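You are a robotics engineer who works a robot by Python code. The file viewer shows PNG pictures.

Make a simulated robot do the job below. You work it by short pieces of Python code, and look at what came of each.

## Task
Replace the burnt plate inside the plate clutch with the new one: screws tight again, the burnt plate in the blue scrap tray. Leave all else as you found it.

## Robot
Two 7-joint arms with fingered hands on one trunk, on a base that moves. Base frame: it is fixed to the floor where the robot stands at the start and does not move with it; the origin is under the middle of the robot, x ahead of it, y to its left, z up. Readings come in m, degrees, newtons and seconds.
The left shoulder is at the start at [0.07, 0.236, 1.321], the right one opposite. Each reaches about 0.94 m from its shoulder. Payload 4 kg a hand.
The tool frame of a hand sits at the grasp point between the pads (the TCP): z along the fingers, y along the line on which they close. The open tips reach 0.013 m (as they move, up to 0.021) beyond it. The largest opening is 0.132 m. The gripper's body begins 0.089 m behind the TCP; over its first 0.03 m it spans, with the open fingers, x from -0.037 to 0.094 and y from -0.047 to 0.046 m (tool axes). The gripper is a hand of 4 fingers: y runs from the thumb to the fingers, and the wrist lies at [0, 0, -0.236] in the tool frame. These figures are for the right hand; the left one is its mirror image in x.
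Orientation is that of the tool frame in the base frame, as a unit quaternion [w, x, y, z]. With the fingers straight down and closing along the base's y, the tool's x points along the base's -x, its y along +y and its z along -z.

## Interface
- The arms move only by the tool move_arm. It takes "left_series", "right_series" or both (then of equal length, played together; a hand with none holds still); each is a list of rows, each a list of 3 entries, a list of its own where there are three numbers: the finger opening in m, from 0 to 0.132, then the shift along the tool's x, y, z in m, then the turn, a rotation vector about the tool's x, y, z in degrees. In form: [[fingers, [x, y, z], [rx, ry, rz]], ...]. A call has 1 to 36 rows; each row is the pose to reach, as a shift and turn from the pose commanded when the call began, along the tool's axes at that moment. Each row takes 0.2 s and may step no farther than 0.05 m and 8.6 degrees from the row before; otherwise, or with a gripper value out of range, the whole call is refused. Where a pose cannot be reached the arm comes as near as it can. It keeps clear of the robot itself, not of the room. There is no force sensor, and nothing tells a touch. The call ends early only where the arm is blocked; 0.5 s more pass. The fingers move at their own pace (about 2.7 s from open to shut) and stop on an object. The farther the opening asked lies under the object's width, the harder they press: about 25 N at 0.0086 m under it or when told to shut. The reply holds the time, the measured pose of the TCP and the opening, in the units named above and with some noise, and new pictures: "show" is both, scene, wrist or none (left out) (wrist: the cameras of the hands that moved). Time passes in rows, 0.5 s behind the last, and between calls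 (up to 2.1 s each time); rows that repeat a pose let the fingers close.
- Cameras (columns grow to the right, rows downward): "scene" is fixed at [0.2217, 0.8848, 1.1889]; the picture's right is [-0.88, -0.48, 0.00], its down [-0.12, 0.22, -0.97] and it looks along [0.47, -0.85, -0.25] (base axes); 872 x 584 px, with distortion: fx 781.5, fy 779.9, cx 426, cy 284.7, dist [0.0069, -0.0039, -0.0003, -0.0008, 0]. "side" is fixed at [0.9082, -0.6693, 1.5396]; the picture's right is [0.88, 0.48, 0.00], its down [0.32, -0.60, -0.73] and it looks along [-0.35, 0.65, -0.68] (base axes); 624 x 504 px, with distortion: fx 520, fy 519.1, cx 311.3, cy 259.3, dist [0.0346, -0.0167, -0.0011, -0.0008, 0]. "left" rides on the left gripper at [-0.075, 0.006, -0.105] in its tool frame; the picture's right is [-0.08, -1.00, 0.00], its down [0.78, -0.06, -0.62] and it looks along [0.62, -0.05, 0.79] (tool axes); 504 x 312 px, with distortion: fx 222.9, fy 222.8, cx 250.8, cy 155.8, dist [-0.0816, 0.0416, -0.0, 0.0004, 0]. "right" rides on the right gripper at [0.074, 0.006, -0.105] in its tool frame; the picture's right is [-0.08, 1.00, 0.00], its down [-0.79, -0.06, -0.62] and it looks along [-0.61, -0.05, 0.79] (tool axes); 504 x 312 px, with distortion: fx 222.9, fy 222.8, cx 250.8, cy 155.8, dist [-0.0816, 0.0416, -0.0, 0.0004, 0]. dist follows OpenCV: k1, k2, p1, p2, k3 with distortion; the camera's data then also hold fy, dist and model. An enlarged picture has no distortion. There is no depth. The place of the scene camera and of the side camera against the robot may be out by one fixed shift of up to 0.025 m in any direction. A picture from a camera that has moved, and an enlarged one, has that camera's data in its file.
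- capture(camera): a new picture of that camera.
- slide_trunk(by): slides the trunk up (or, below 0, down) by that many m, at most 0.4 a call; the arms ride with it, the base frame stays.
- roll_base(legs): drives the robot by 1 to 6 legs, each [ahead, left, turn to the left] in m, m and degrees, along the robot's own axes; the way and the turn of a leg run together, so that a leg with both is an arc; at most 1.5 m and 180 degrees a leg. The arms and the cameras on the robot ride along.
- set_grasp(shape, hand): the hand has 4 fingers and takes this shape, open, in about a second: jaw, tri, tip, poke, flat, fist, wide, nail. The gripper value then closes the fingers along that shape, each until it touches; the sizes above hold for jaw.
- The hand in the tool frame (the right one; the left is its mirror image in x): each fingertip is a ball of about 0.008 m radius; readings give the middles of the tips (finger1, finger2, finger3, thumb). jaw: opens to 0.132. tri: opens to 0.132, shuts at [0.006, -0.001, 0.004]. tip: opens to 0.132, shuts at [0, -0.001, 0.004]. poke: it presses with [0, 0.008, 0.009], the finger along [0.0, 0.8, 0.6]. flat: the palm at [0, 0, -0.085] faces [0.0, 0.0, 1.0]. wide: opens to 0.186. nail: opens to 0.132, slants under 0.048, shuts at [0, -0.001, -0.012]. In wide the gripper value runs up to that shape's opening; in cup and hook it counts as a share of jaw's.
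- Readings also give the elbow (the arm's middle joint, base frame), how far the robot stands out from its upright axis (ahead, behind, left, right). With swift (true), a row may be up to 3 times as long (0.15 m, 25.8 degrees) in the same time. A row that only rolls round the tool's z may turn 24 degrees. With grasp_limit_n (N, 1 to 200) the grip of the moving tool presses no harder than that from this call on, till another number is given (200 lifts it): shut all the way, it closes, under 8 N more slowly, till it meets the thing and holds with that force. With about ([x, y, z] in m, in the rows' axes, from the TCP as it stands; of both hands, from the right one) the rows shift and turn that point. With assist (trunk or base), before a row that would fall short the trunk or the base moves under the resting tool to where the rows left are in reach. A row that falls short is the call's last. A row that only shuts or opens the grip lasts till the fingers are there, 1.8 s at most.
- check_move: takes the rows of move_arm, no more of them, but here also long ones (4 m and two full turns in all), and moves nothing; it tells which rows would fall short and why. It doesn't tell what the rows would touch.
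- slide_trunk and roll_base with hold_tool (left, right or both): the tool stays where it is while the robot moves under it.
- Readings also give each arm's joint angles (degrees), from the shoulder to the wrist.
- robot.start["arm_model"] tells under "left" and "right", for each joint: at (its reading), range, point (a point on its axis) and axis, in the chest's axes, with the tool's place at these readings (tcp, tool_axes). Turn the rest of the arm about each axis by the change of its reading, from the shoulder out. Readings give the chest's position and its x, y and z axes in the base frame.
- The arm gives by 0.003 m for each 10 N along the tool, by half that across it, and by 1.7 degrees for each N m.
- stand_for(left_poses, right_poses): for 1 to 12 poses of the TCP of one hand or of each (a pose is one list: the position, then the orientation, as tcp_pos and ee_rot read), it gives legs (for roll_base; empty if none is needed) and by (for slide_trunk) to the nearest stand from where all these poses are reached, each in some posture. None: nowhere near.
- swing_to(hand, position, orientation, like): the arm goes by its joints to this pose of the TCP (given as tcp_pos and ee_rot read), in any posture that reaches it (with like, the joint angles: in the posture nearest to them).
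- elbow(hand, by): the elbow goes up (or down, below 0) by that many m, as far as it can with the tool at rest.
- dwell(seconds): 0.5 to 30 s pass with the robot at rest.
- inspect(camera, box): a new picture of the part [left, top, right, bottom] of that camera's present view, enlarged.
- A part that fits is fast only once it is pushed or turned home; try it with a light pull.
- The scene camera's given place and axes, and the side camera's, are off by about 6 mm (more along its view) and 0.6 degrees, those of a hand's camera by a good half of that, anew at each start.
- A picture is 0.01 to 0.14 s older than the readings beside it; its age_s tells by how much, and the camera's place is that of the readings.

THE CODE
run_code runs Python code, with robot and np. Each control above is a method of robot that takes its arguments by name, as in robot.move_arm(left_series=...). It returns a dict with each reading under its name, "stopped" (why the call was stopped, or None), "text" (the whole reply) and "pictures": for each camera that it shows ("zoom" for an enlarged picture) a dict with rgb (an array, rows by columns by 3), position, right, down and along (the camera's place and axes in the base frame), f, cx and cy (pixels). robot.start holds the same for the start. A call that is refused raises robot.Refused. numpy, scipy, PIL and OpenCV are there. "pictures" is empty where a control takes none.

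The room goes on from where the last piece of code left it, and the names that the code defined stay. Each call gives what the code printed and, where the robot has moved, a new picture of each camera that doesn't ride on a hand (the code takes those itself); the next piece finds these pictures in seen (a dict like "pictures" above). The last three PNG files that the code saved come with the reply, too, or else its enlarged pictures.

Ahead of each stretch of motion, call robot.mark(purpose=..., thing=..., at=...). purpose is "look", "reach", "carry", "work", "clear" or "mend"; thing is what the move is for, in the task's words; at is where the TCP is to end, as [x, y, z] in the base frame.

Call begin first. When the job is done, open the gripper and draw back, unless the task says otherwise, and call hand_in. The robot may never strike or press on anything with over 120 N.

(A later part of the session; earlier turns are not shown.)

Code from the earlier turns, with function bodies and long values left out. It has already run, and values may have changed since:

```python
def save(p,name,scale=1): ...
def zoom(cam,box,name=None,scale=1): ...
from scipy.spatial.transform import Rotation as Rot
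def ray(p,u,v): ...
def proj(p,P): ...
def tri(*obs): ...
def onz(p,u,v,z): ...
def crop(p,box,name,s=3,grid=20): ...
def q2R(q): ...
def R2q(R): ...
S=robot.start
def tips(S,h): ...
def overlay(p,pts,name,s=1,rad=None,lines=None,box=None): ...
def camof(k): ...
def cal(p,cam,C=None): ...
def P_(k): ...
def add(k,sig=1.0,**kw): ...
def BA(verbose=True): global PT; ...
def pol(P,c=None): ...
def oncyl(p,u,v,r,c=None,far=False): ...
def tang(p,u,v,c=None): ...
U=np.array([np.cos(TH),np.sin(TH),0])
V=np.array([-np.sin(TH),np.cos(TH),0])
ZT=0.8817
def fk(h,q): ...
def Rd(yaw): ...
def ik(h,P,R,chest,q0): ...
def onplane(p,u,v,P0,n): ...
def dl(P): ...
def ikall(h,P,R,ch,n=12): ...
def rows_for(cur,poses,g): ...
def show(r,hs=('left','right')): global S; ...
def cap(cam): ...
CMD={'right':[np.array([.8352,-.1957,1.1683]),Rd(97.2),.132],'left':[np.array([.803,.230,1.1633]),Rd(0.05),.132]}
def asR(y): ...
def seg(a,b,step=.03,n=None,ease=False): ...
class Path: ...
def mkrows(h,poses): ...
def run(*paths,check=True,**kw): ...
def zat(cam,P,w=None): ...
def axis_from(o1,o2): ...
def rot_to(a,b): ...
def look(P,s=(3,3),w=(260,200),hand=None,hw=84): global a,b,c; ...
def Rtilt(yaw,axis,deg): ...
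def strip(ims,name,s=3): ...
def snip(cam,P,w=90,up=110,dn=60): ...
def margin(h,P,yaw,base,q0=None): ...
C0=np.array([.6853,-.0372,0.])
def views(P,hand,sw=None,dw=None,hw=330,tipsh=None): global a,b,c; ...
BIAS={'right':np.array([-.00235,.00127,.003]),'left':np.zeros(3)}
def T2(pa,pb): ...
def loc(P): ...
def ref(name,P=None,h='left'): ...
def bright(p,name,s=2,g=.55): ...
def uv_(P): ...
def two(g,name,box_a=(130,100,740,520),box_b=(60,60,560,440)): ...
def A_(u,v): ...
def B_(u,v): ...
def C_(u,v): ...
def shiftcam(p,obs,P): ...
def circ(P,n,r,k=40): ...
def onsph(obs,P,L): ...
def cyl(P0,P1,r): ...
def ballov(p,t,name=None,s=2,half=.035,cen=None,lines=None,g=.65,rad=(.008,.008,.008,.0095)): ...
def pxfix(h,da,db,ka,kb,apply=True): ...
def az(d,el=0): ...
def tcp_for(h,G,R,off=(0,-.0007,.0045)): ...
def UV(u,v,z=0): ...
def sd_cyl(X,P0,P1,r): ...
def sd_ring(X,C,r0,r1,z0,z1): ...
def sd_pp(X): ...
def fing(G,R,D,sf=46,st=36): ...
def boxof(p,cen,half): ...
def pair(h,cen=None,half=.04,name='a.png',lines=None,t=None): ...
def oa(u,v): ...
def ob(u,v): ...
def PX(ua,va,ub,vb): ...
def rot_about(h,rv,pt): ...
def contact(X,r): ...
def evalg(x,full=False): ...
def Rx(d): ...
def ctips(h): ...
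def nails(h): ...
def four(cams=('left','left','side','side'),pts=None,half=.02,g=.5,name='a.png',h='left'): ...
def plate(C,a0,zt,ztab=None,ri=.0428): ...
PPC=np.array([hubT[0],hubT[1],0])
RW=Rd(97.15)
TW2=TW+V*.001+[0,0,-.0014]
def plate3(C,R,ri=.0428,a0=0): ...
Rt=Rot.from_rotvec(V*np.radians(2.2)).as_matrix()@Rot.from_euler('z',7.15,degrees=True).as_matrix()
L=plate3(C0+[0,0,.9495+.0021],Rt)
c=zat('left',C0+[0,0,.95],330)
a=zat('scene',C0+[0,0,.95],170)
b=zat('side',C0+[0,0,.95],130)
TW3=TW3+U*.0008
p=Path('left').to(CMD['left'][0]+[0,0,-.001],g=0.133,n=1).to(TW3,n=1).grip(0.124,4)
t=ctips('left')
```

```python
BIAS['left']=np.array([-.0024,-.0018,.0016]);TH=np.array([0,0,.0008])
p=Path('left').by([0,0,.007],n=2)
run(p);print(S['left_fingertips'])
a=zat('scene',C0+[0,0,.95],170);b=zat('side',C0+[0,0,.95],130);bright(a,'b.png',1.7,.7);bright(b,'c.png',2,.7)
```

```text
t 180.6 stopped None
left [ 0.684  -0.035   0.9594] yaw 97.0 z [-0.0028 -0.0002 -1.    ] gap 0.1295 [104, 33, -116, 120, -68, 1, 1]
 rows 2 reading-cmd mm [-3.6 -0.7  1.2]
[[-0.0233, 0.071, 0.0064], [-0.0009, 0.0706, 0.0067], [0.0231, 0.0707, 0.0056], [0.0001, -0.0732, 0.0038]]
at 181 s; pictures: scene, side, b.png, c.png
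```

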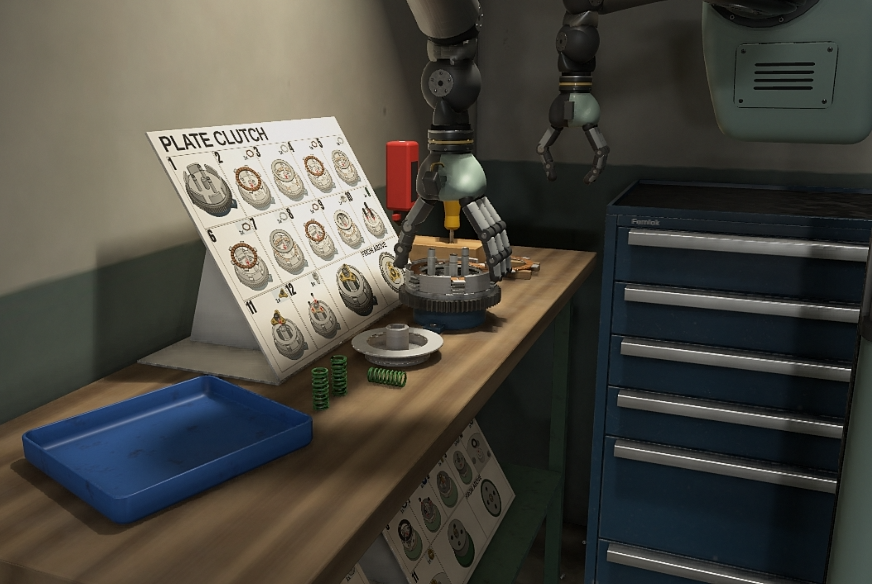

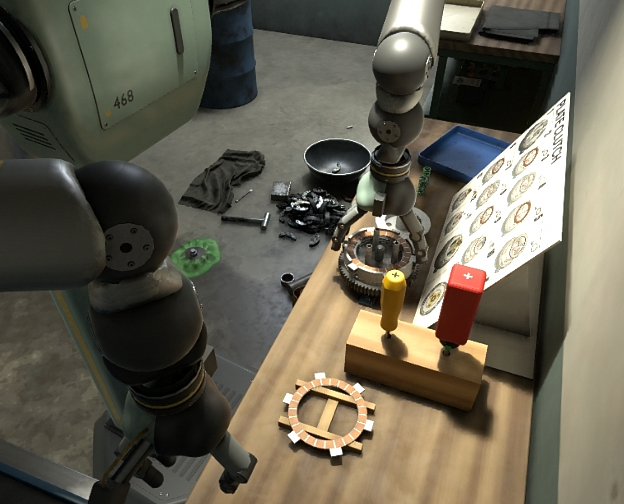

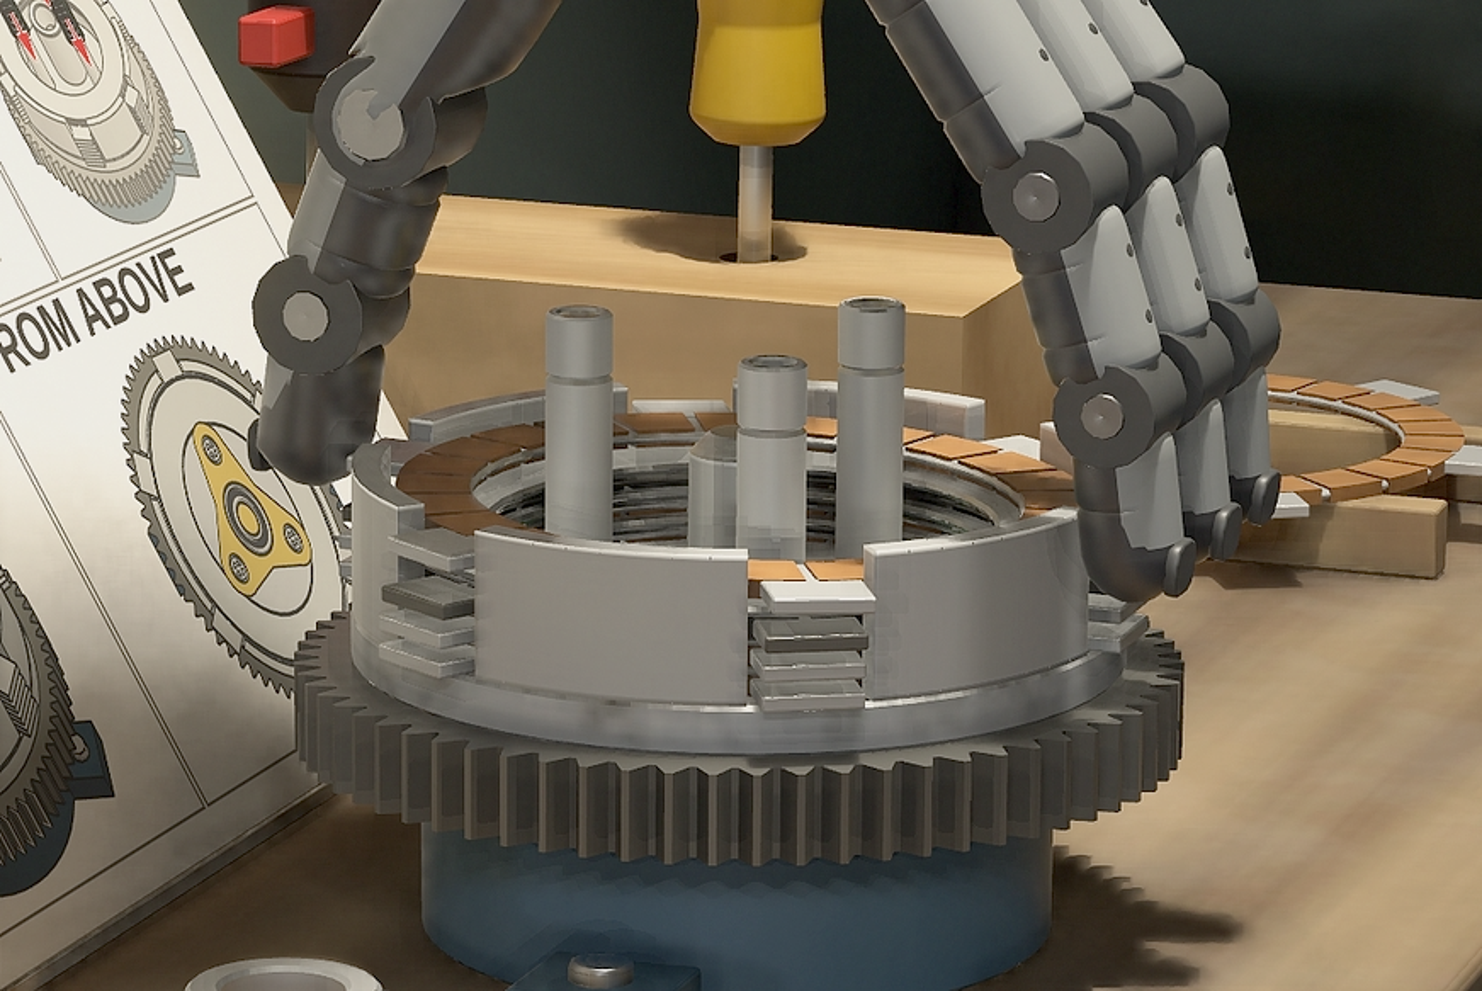

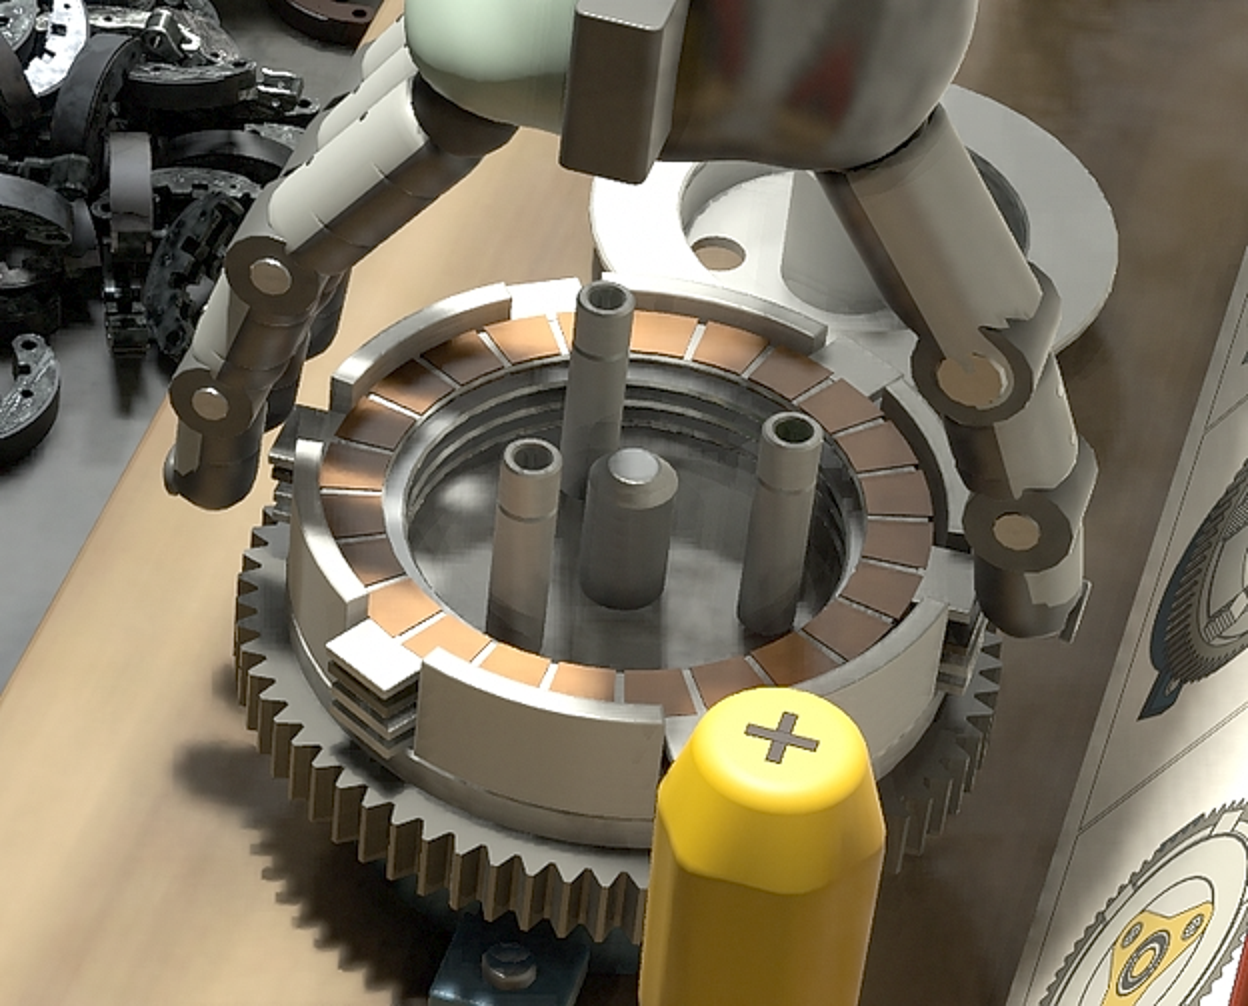

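```python
TW4=TW3+U*.0008;TW4[2]=.9506
p=Path('left').to(TW3+[0,0,.003],n=1).grip(0.132,1).to(TW4,n=1).grip(0.122,6)
run(p,grasp_limit_n=6);print(S['left_fingertips'])
t=ctips('left');four(('scene','scene','side','side'),pts=t[[3,1]],half=.022,g=.7)
```

```text
t 183.5 stopped None
left [ 0.6853 -0.0349  0.9523] yaw 97.0 z [-0.0013 -0.0015 -1.    ] gap 0.1271 [103, 33, -116, 119, -68, 0, 0]
 rows 9 reading-cmd mm [-3.1 -0.7  1.7]
[[-0.0231, 0.0684, 0.0063], [0.0008, 0.0723, 0.0051], [0.023, 0.0678, 0.0072], [-0.001, -0.0713, 0.0033]]
at 184 s; pictures: scene, side, a.png
```

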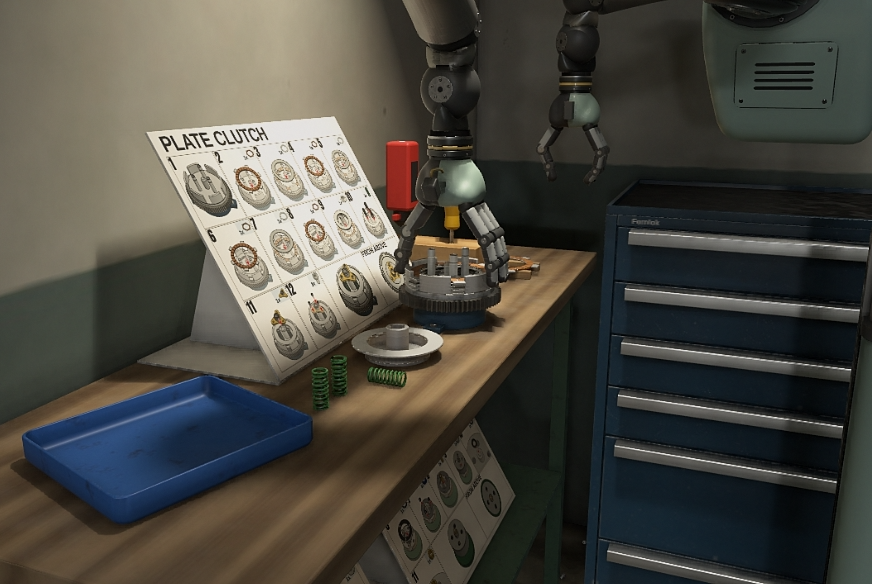

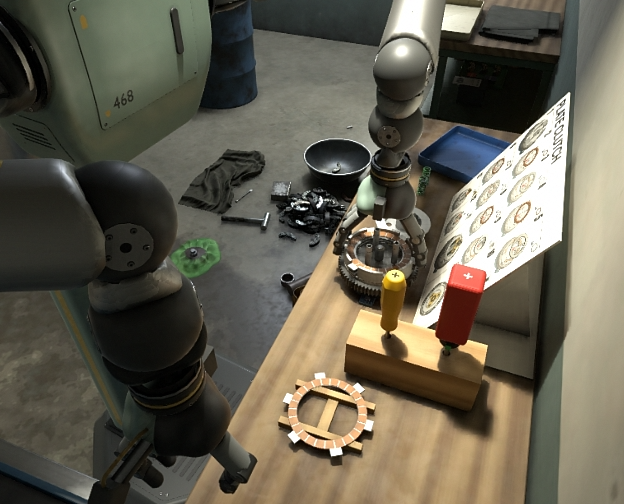

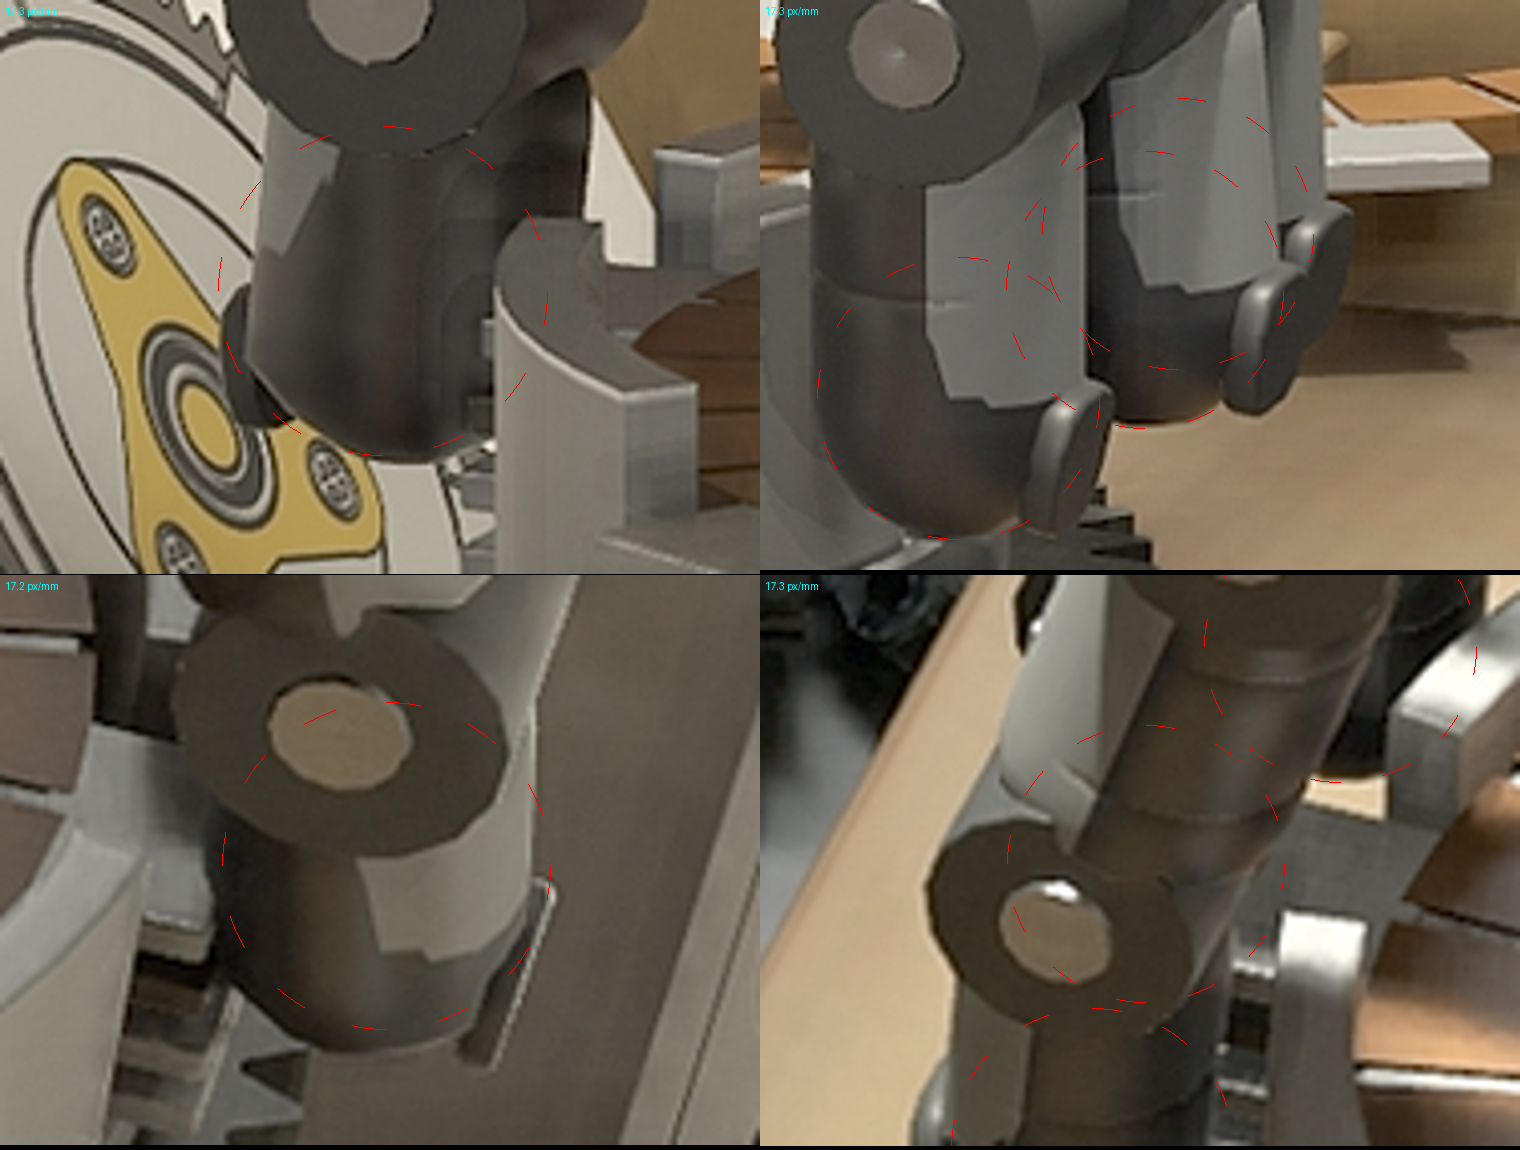

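```python
p=Path('left').by(U*.0004+[0,0,.001],n=1).by([0,0,.006],n=3)
run(p);print(S['left_fingertips'])
a=zat('scene',C0+[0,0,.95],170);b=zat('side',C0+[0,0,.95],130);bright(a,'b.png',1.7,.7);bright(b,'c.png',2,.7)
```

```text
t 184.8 stopped None
left [ 0.6854 -0.0345  0.9598] yaw 97.0 z [-0.0028 -0.0002 -1.    ] gap 0.1207 [104, 33, -116, 119, -68, 1, 1]
 rows 4 reading-cmd mm [-3.4 -0.3  2.2]
[[-0.0231, 0.0664, 0.0059], [0.0001, 0.0698, 0.0053], [0.0224, 0.0662, 0.006], [0.0002, -0.0679, 0.0041]]
at 185 s; pictures: scene, side, b.png, c.png
```

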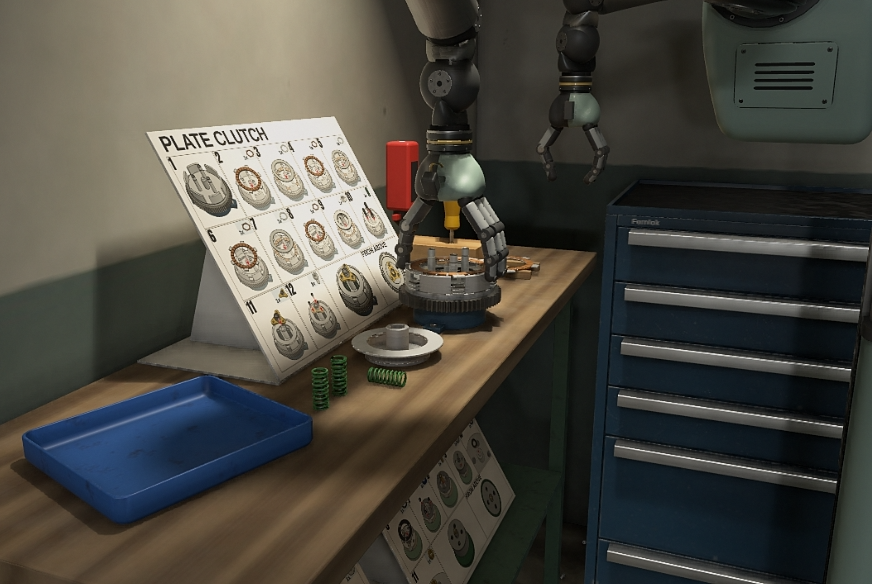

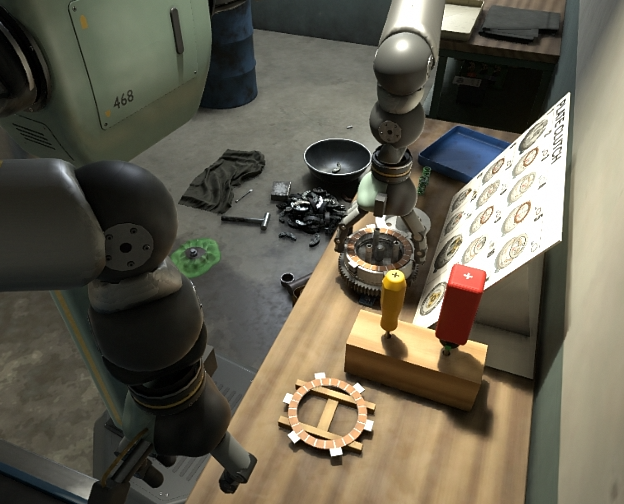

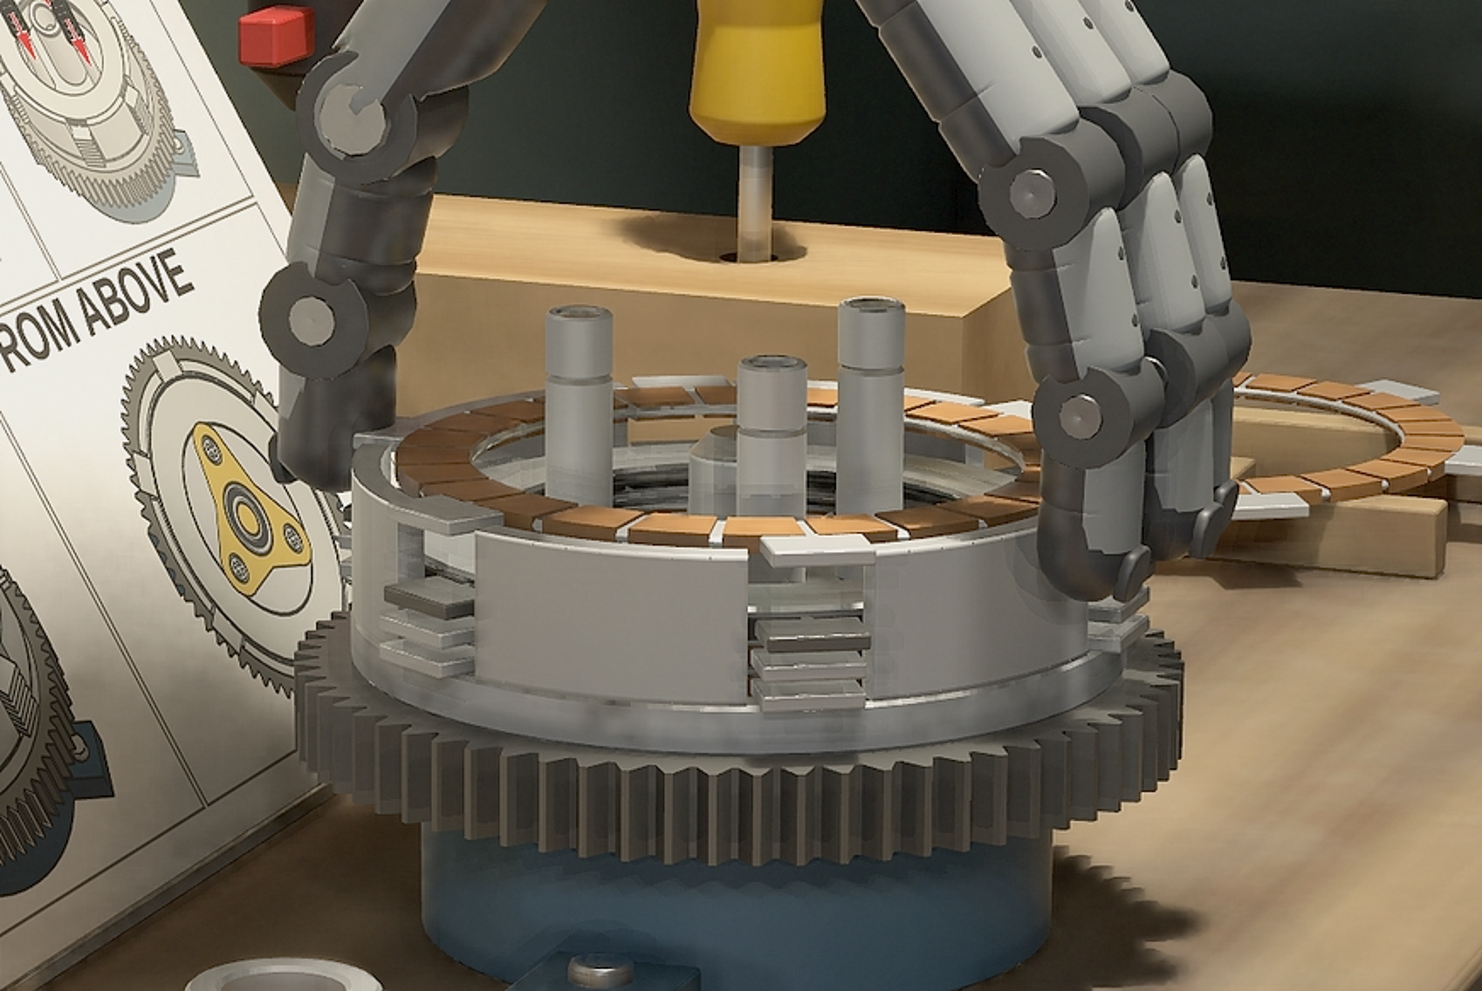

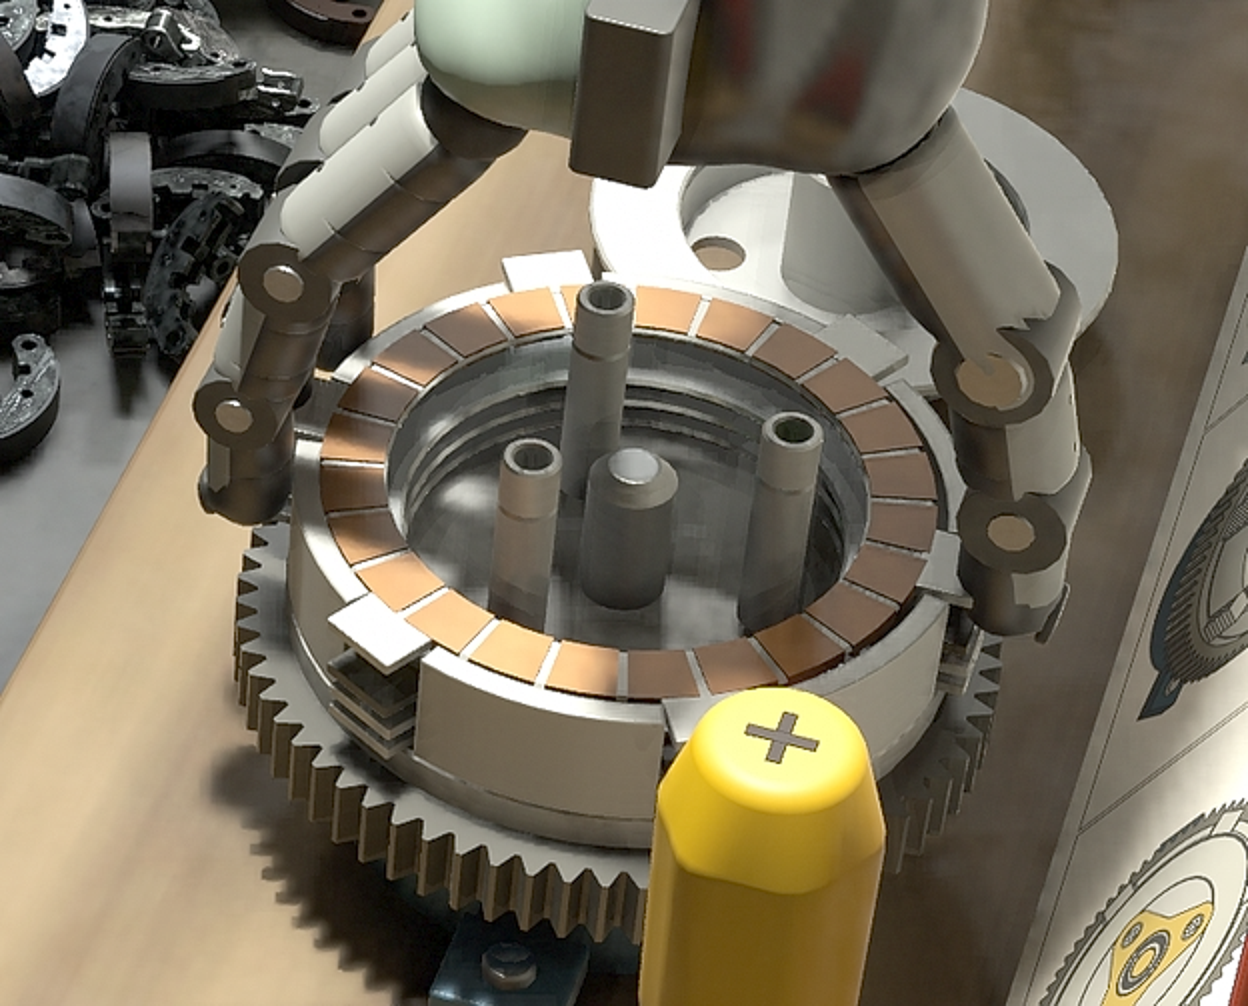

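```python
P0=CMD['left'][0].copy()
RP=Rd(62.15)
TP=P0+(PPC-C0)+U*.0008+[0,0,-.0545]
p=Path('left').to(P0+[0,0,.016],n=2)
p.curve([P0+[0,0,.042],TP+[0,-.005,.105]],TP+[0,0,.004],y=RP,step=.022,rot=(.2,.8),v0=.5,v1=.3)
print([tuple(np.round(e[0],3).tolist()) for e in p.p])
robot.mark(purpose='carry',thing='top friction plate, onto the pressure plate',at=TP.tolist())
run(p);print(S['left_fingertips'])
a=zat('scene',PPC+[0,0,.91],190);b=zat('side',PPC+[0,0,.91],130);bright(a,'b.png',1.7,.7);bright(b,'c.png',2,.7)
```

```text
[(0.689, -0.034, 0.966), (0.689, -0.034, 0.974), (0.688, -0.029, 0.982), (0.687, -0.016, 0.987), (0.686, 0.0, 0.99), (0.685, 0.019, 0.991), (0.683, 0.039, 0.989), (0.682, 0.059, 0.985), (0.68, 0.079, 0.977), (0.679, 0.096, 0.967), (0.678, 0.11, 0.953), (0.677, 0.119, 0.939), (0.677, 0.124, 0.925), (0.677, 0.126, 0.914), (0.677, 0.127, 0.907)]
t 188.3 stopped None
left [0.6745 0.1269 0.909 ] yaw 61.8 z [-0.0024 -0.0038 -1.    ] gap 0.1218 [101, 58, -124, 118, -65, -6, -61]
 rows 15 reading-cmd mm [-2.2 -0.2  1.9]
[[-0.0229, 0.0691, 0.0049], [0.0001, 0.0698, 0.0053], [0.0231, 0.0686, 0.0048], [-0.0001, -0.0697, 0.0043]]
at 188 s; pictures: scene, side, b.png, c.png
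```

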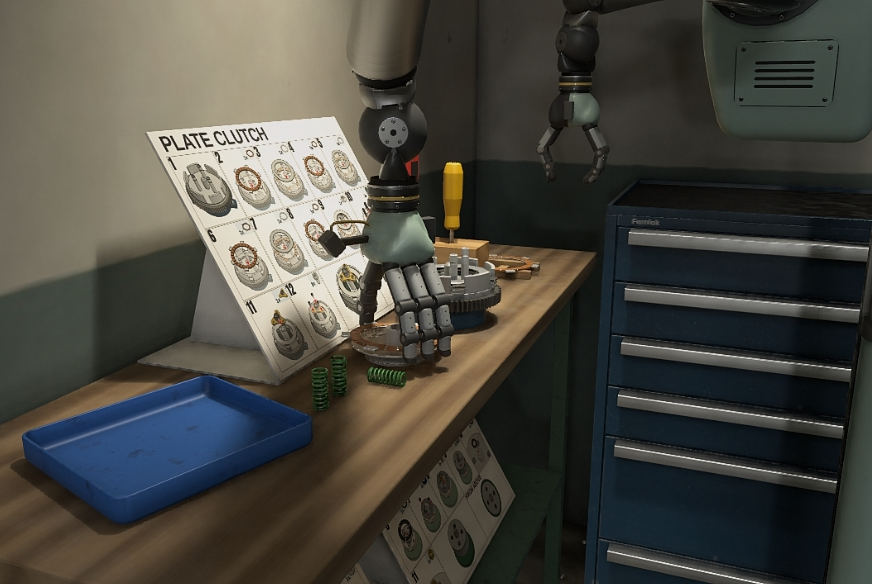

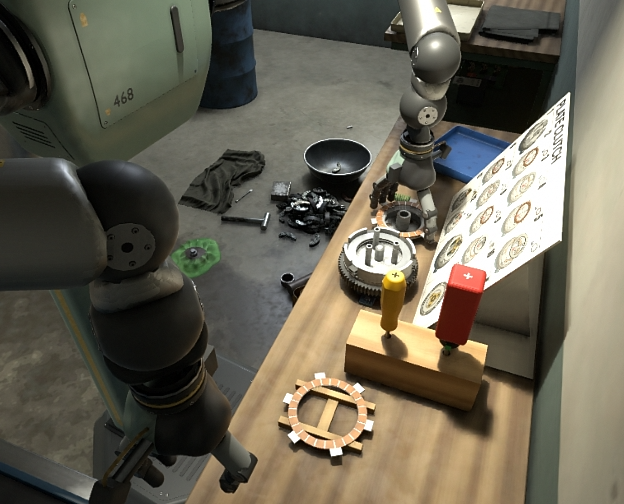

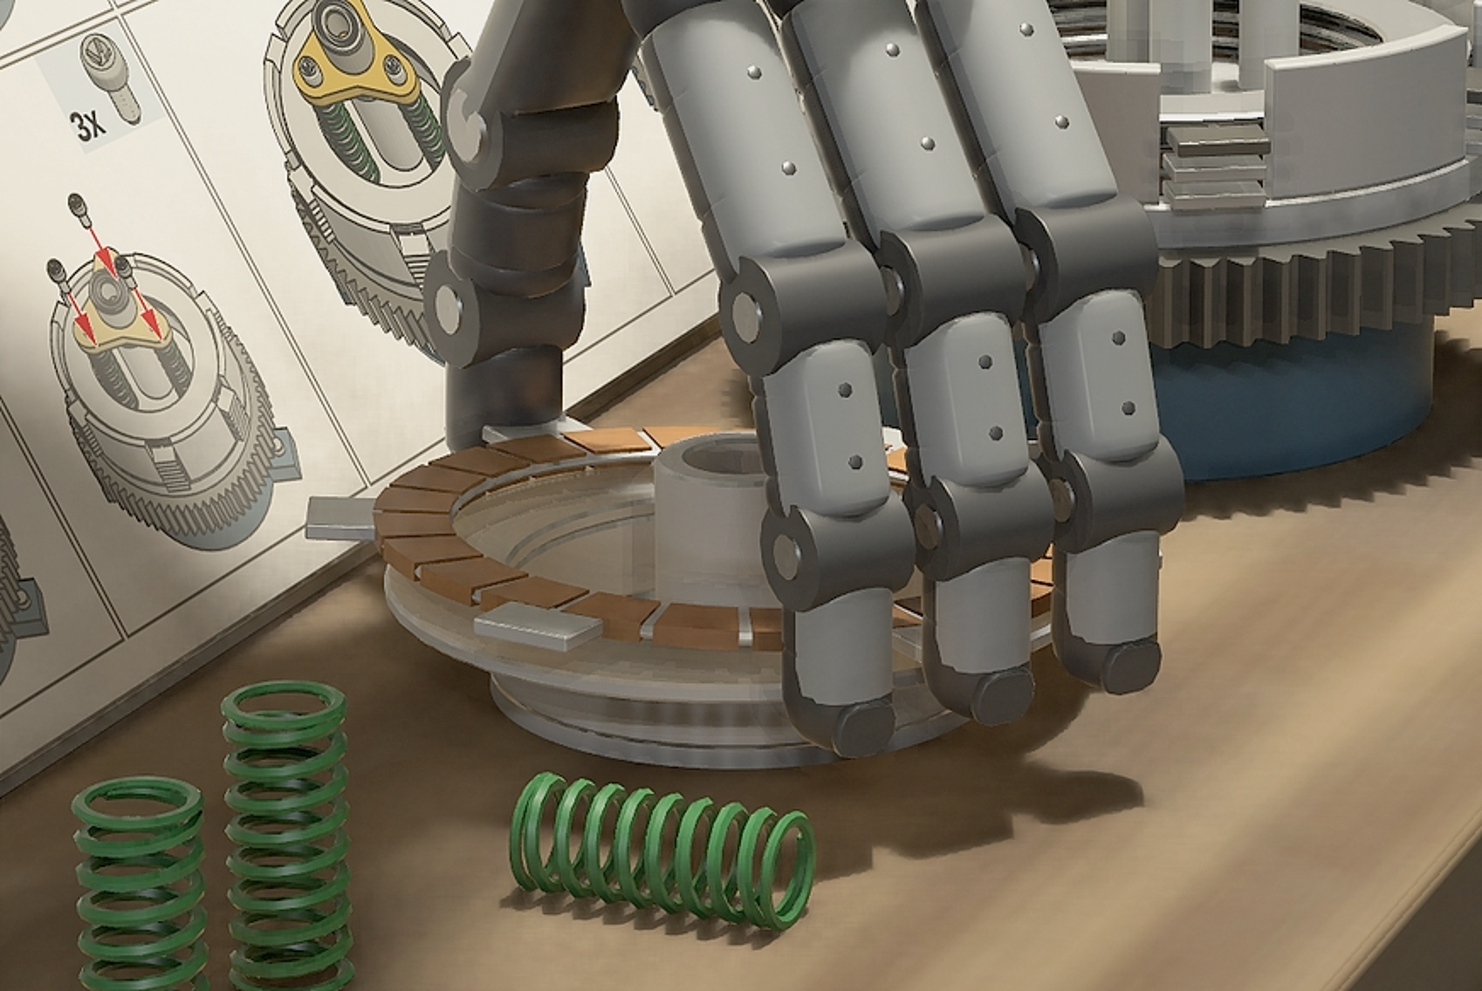

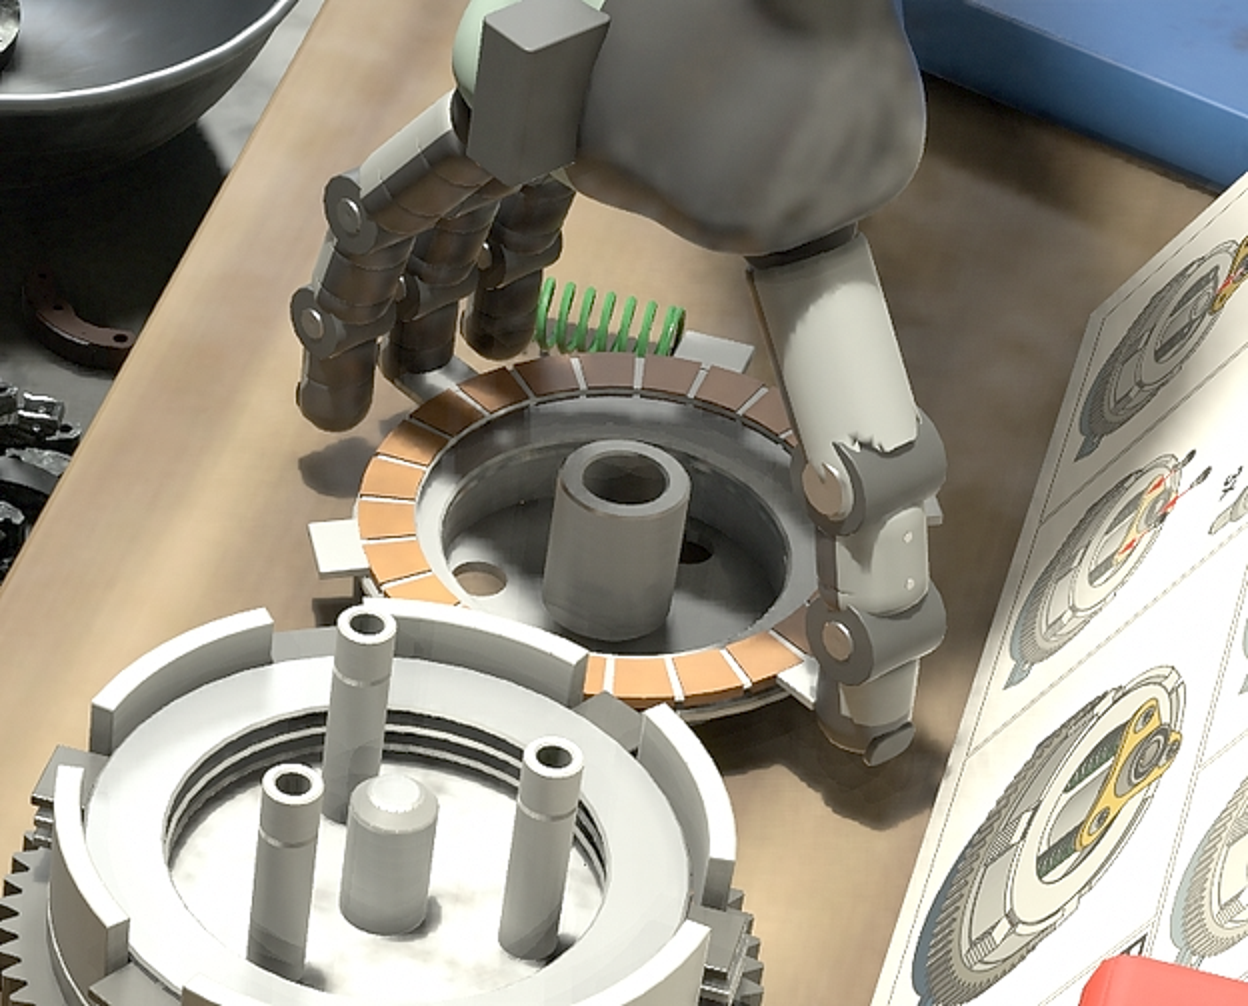

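```python
p=Path('left').to(TP+[-.001,0,-.0012],n=2).grip(0.137,1)
run(p)
a=zat('scene',PPC+[0,0,.91],190);bright(a,'b.png',1.4,.7)
TB=TW4.copy();TB[2]=.9506-.0046
robot.mark(purpose='reach',thing='burnt plate with the steel plate on it',at=TB.tolist())
P0=CMD['left'][0].copy()
p=Path('left').to(P0+[0,0,.014],n=1)
p.curve([P0+[0,0,.125],TB+[0,.02,.075]],TB+[0,0,.012],y=RW,g=.139,step=.03,rot=(.1,.75),v0=.6,v1=.4)
p.to(TB,n=2)
print([tuple(np.round(e[0],3).tolist()) for e in p.p])
def clear_posts(p):
    m=1
    for P,R,g in p.p:
        X=P+BIAS[p.h]+np.array([[x,g/2+.008,.004] for x in(-.023,0,.023)]+[[0,-g/2-.01,.003]])@R.T
        d=np.min([sd_ring(X,C0+az(a_)*.027,0,.0052,.9,.977) for a_ in(7,127,247)]+[sd_ring(X,C0,0,.0608,.9,.9553),sd_ring(X,C0,0,.07,.88,.925),sd_ring(X,PPC,0,.0134,.88,.916)],0)-.0095
        m=min(m,d.min())
    return m
print(clear_posts(p))
assert clear_posts(p)>.004
run(p);print(S['left_fingertips'])
t=ctips('left');four(('scene','scene','side','side'),pts=t[[3,1]],half=.022,g=.7)
q=zat('side',PPC+[0,0,.9]);overlay(q,[],'c.png',2,lines=plate(PPC,-27.85,ZT+.0206))
```

```text
t 190.0 stopped None
left [0.6731 0.1287 0.9025] yaw 61.8 z [-0.0007 -0.0027 -1.    ] gap 0.1329 [100, 58, -124, 118, -65, -6, -61]
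 rows 3 reading-cmd mm [-2.6  1.6  0.6]
[(0.676, 0.127, 0.916), (0.676, 0.126, 0.933), (0.676, 0.12, 0.954), (0.677, 0.107, 0.976), (0.679, 0.085, 0.993), (0.682, 0.058, 1.002), (0.684, 0.029, 1.002), (0.686, 0.004, 0.995), (0.687, -0.016, 0.984), (0.688, -0.029, 0.97), (0.688, -0.034, 0.958), (0.688, -0.034, 0.952), (0.688, -0.034, 0.946)]
0.00640346741279209
t 193.0 stopped None
left [ 0.6855 -0.0342  0.9473] yaw 96.8 z [-0.006   0.0053 -1.    ] gap 0.1379 [102, 32, -116, 118, -68, 0, 0]
 rows 13 reading-cmd mm [-2.9  0.   1.3]
[[-0.0228, 0.0773, 0.0029], [0.0005, 0.0763, 0.004], [0.0228, 0.0764, 0.0034], [0.0002, -0.0788, 0.0019]]
at 193 s; pictures: scene, side, b.png, a.png, c.png
```

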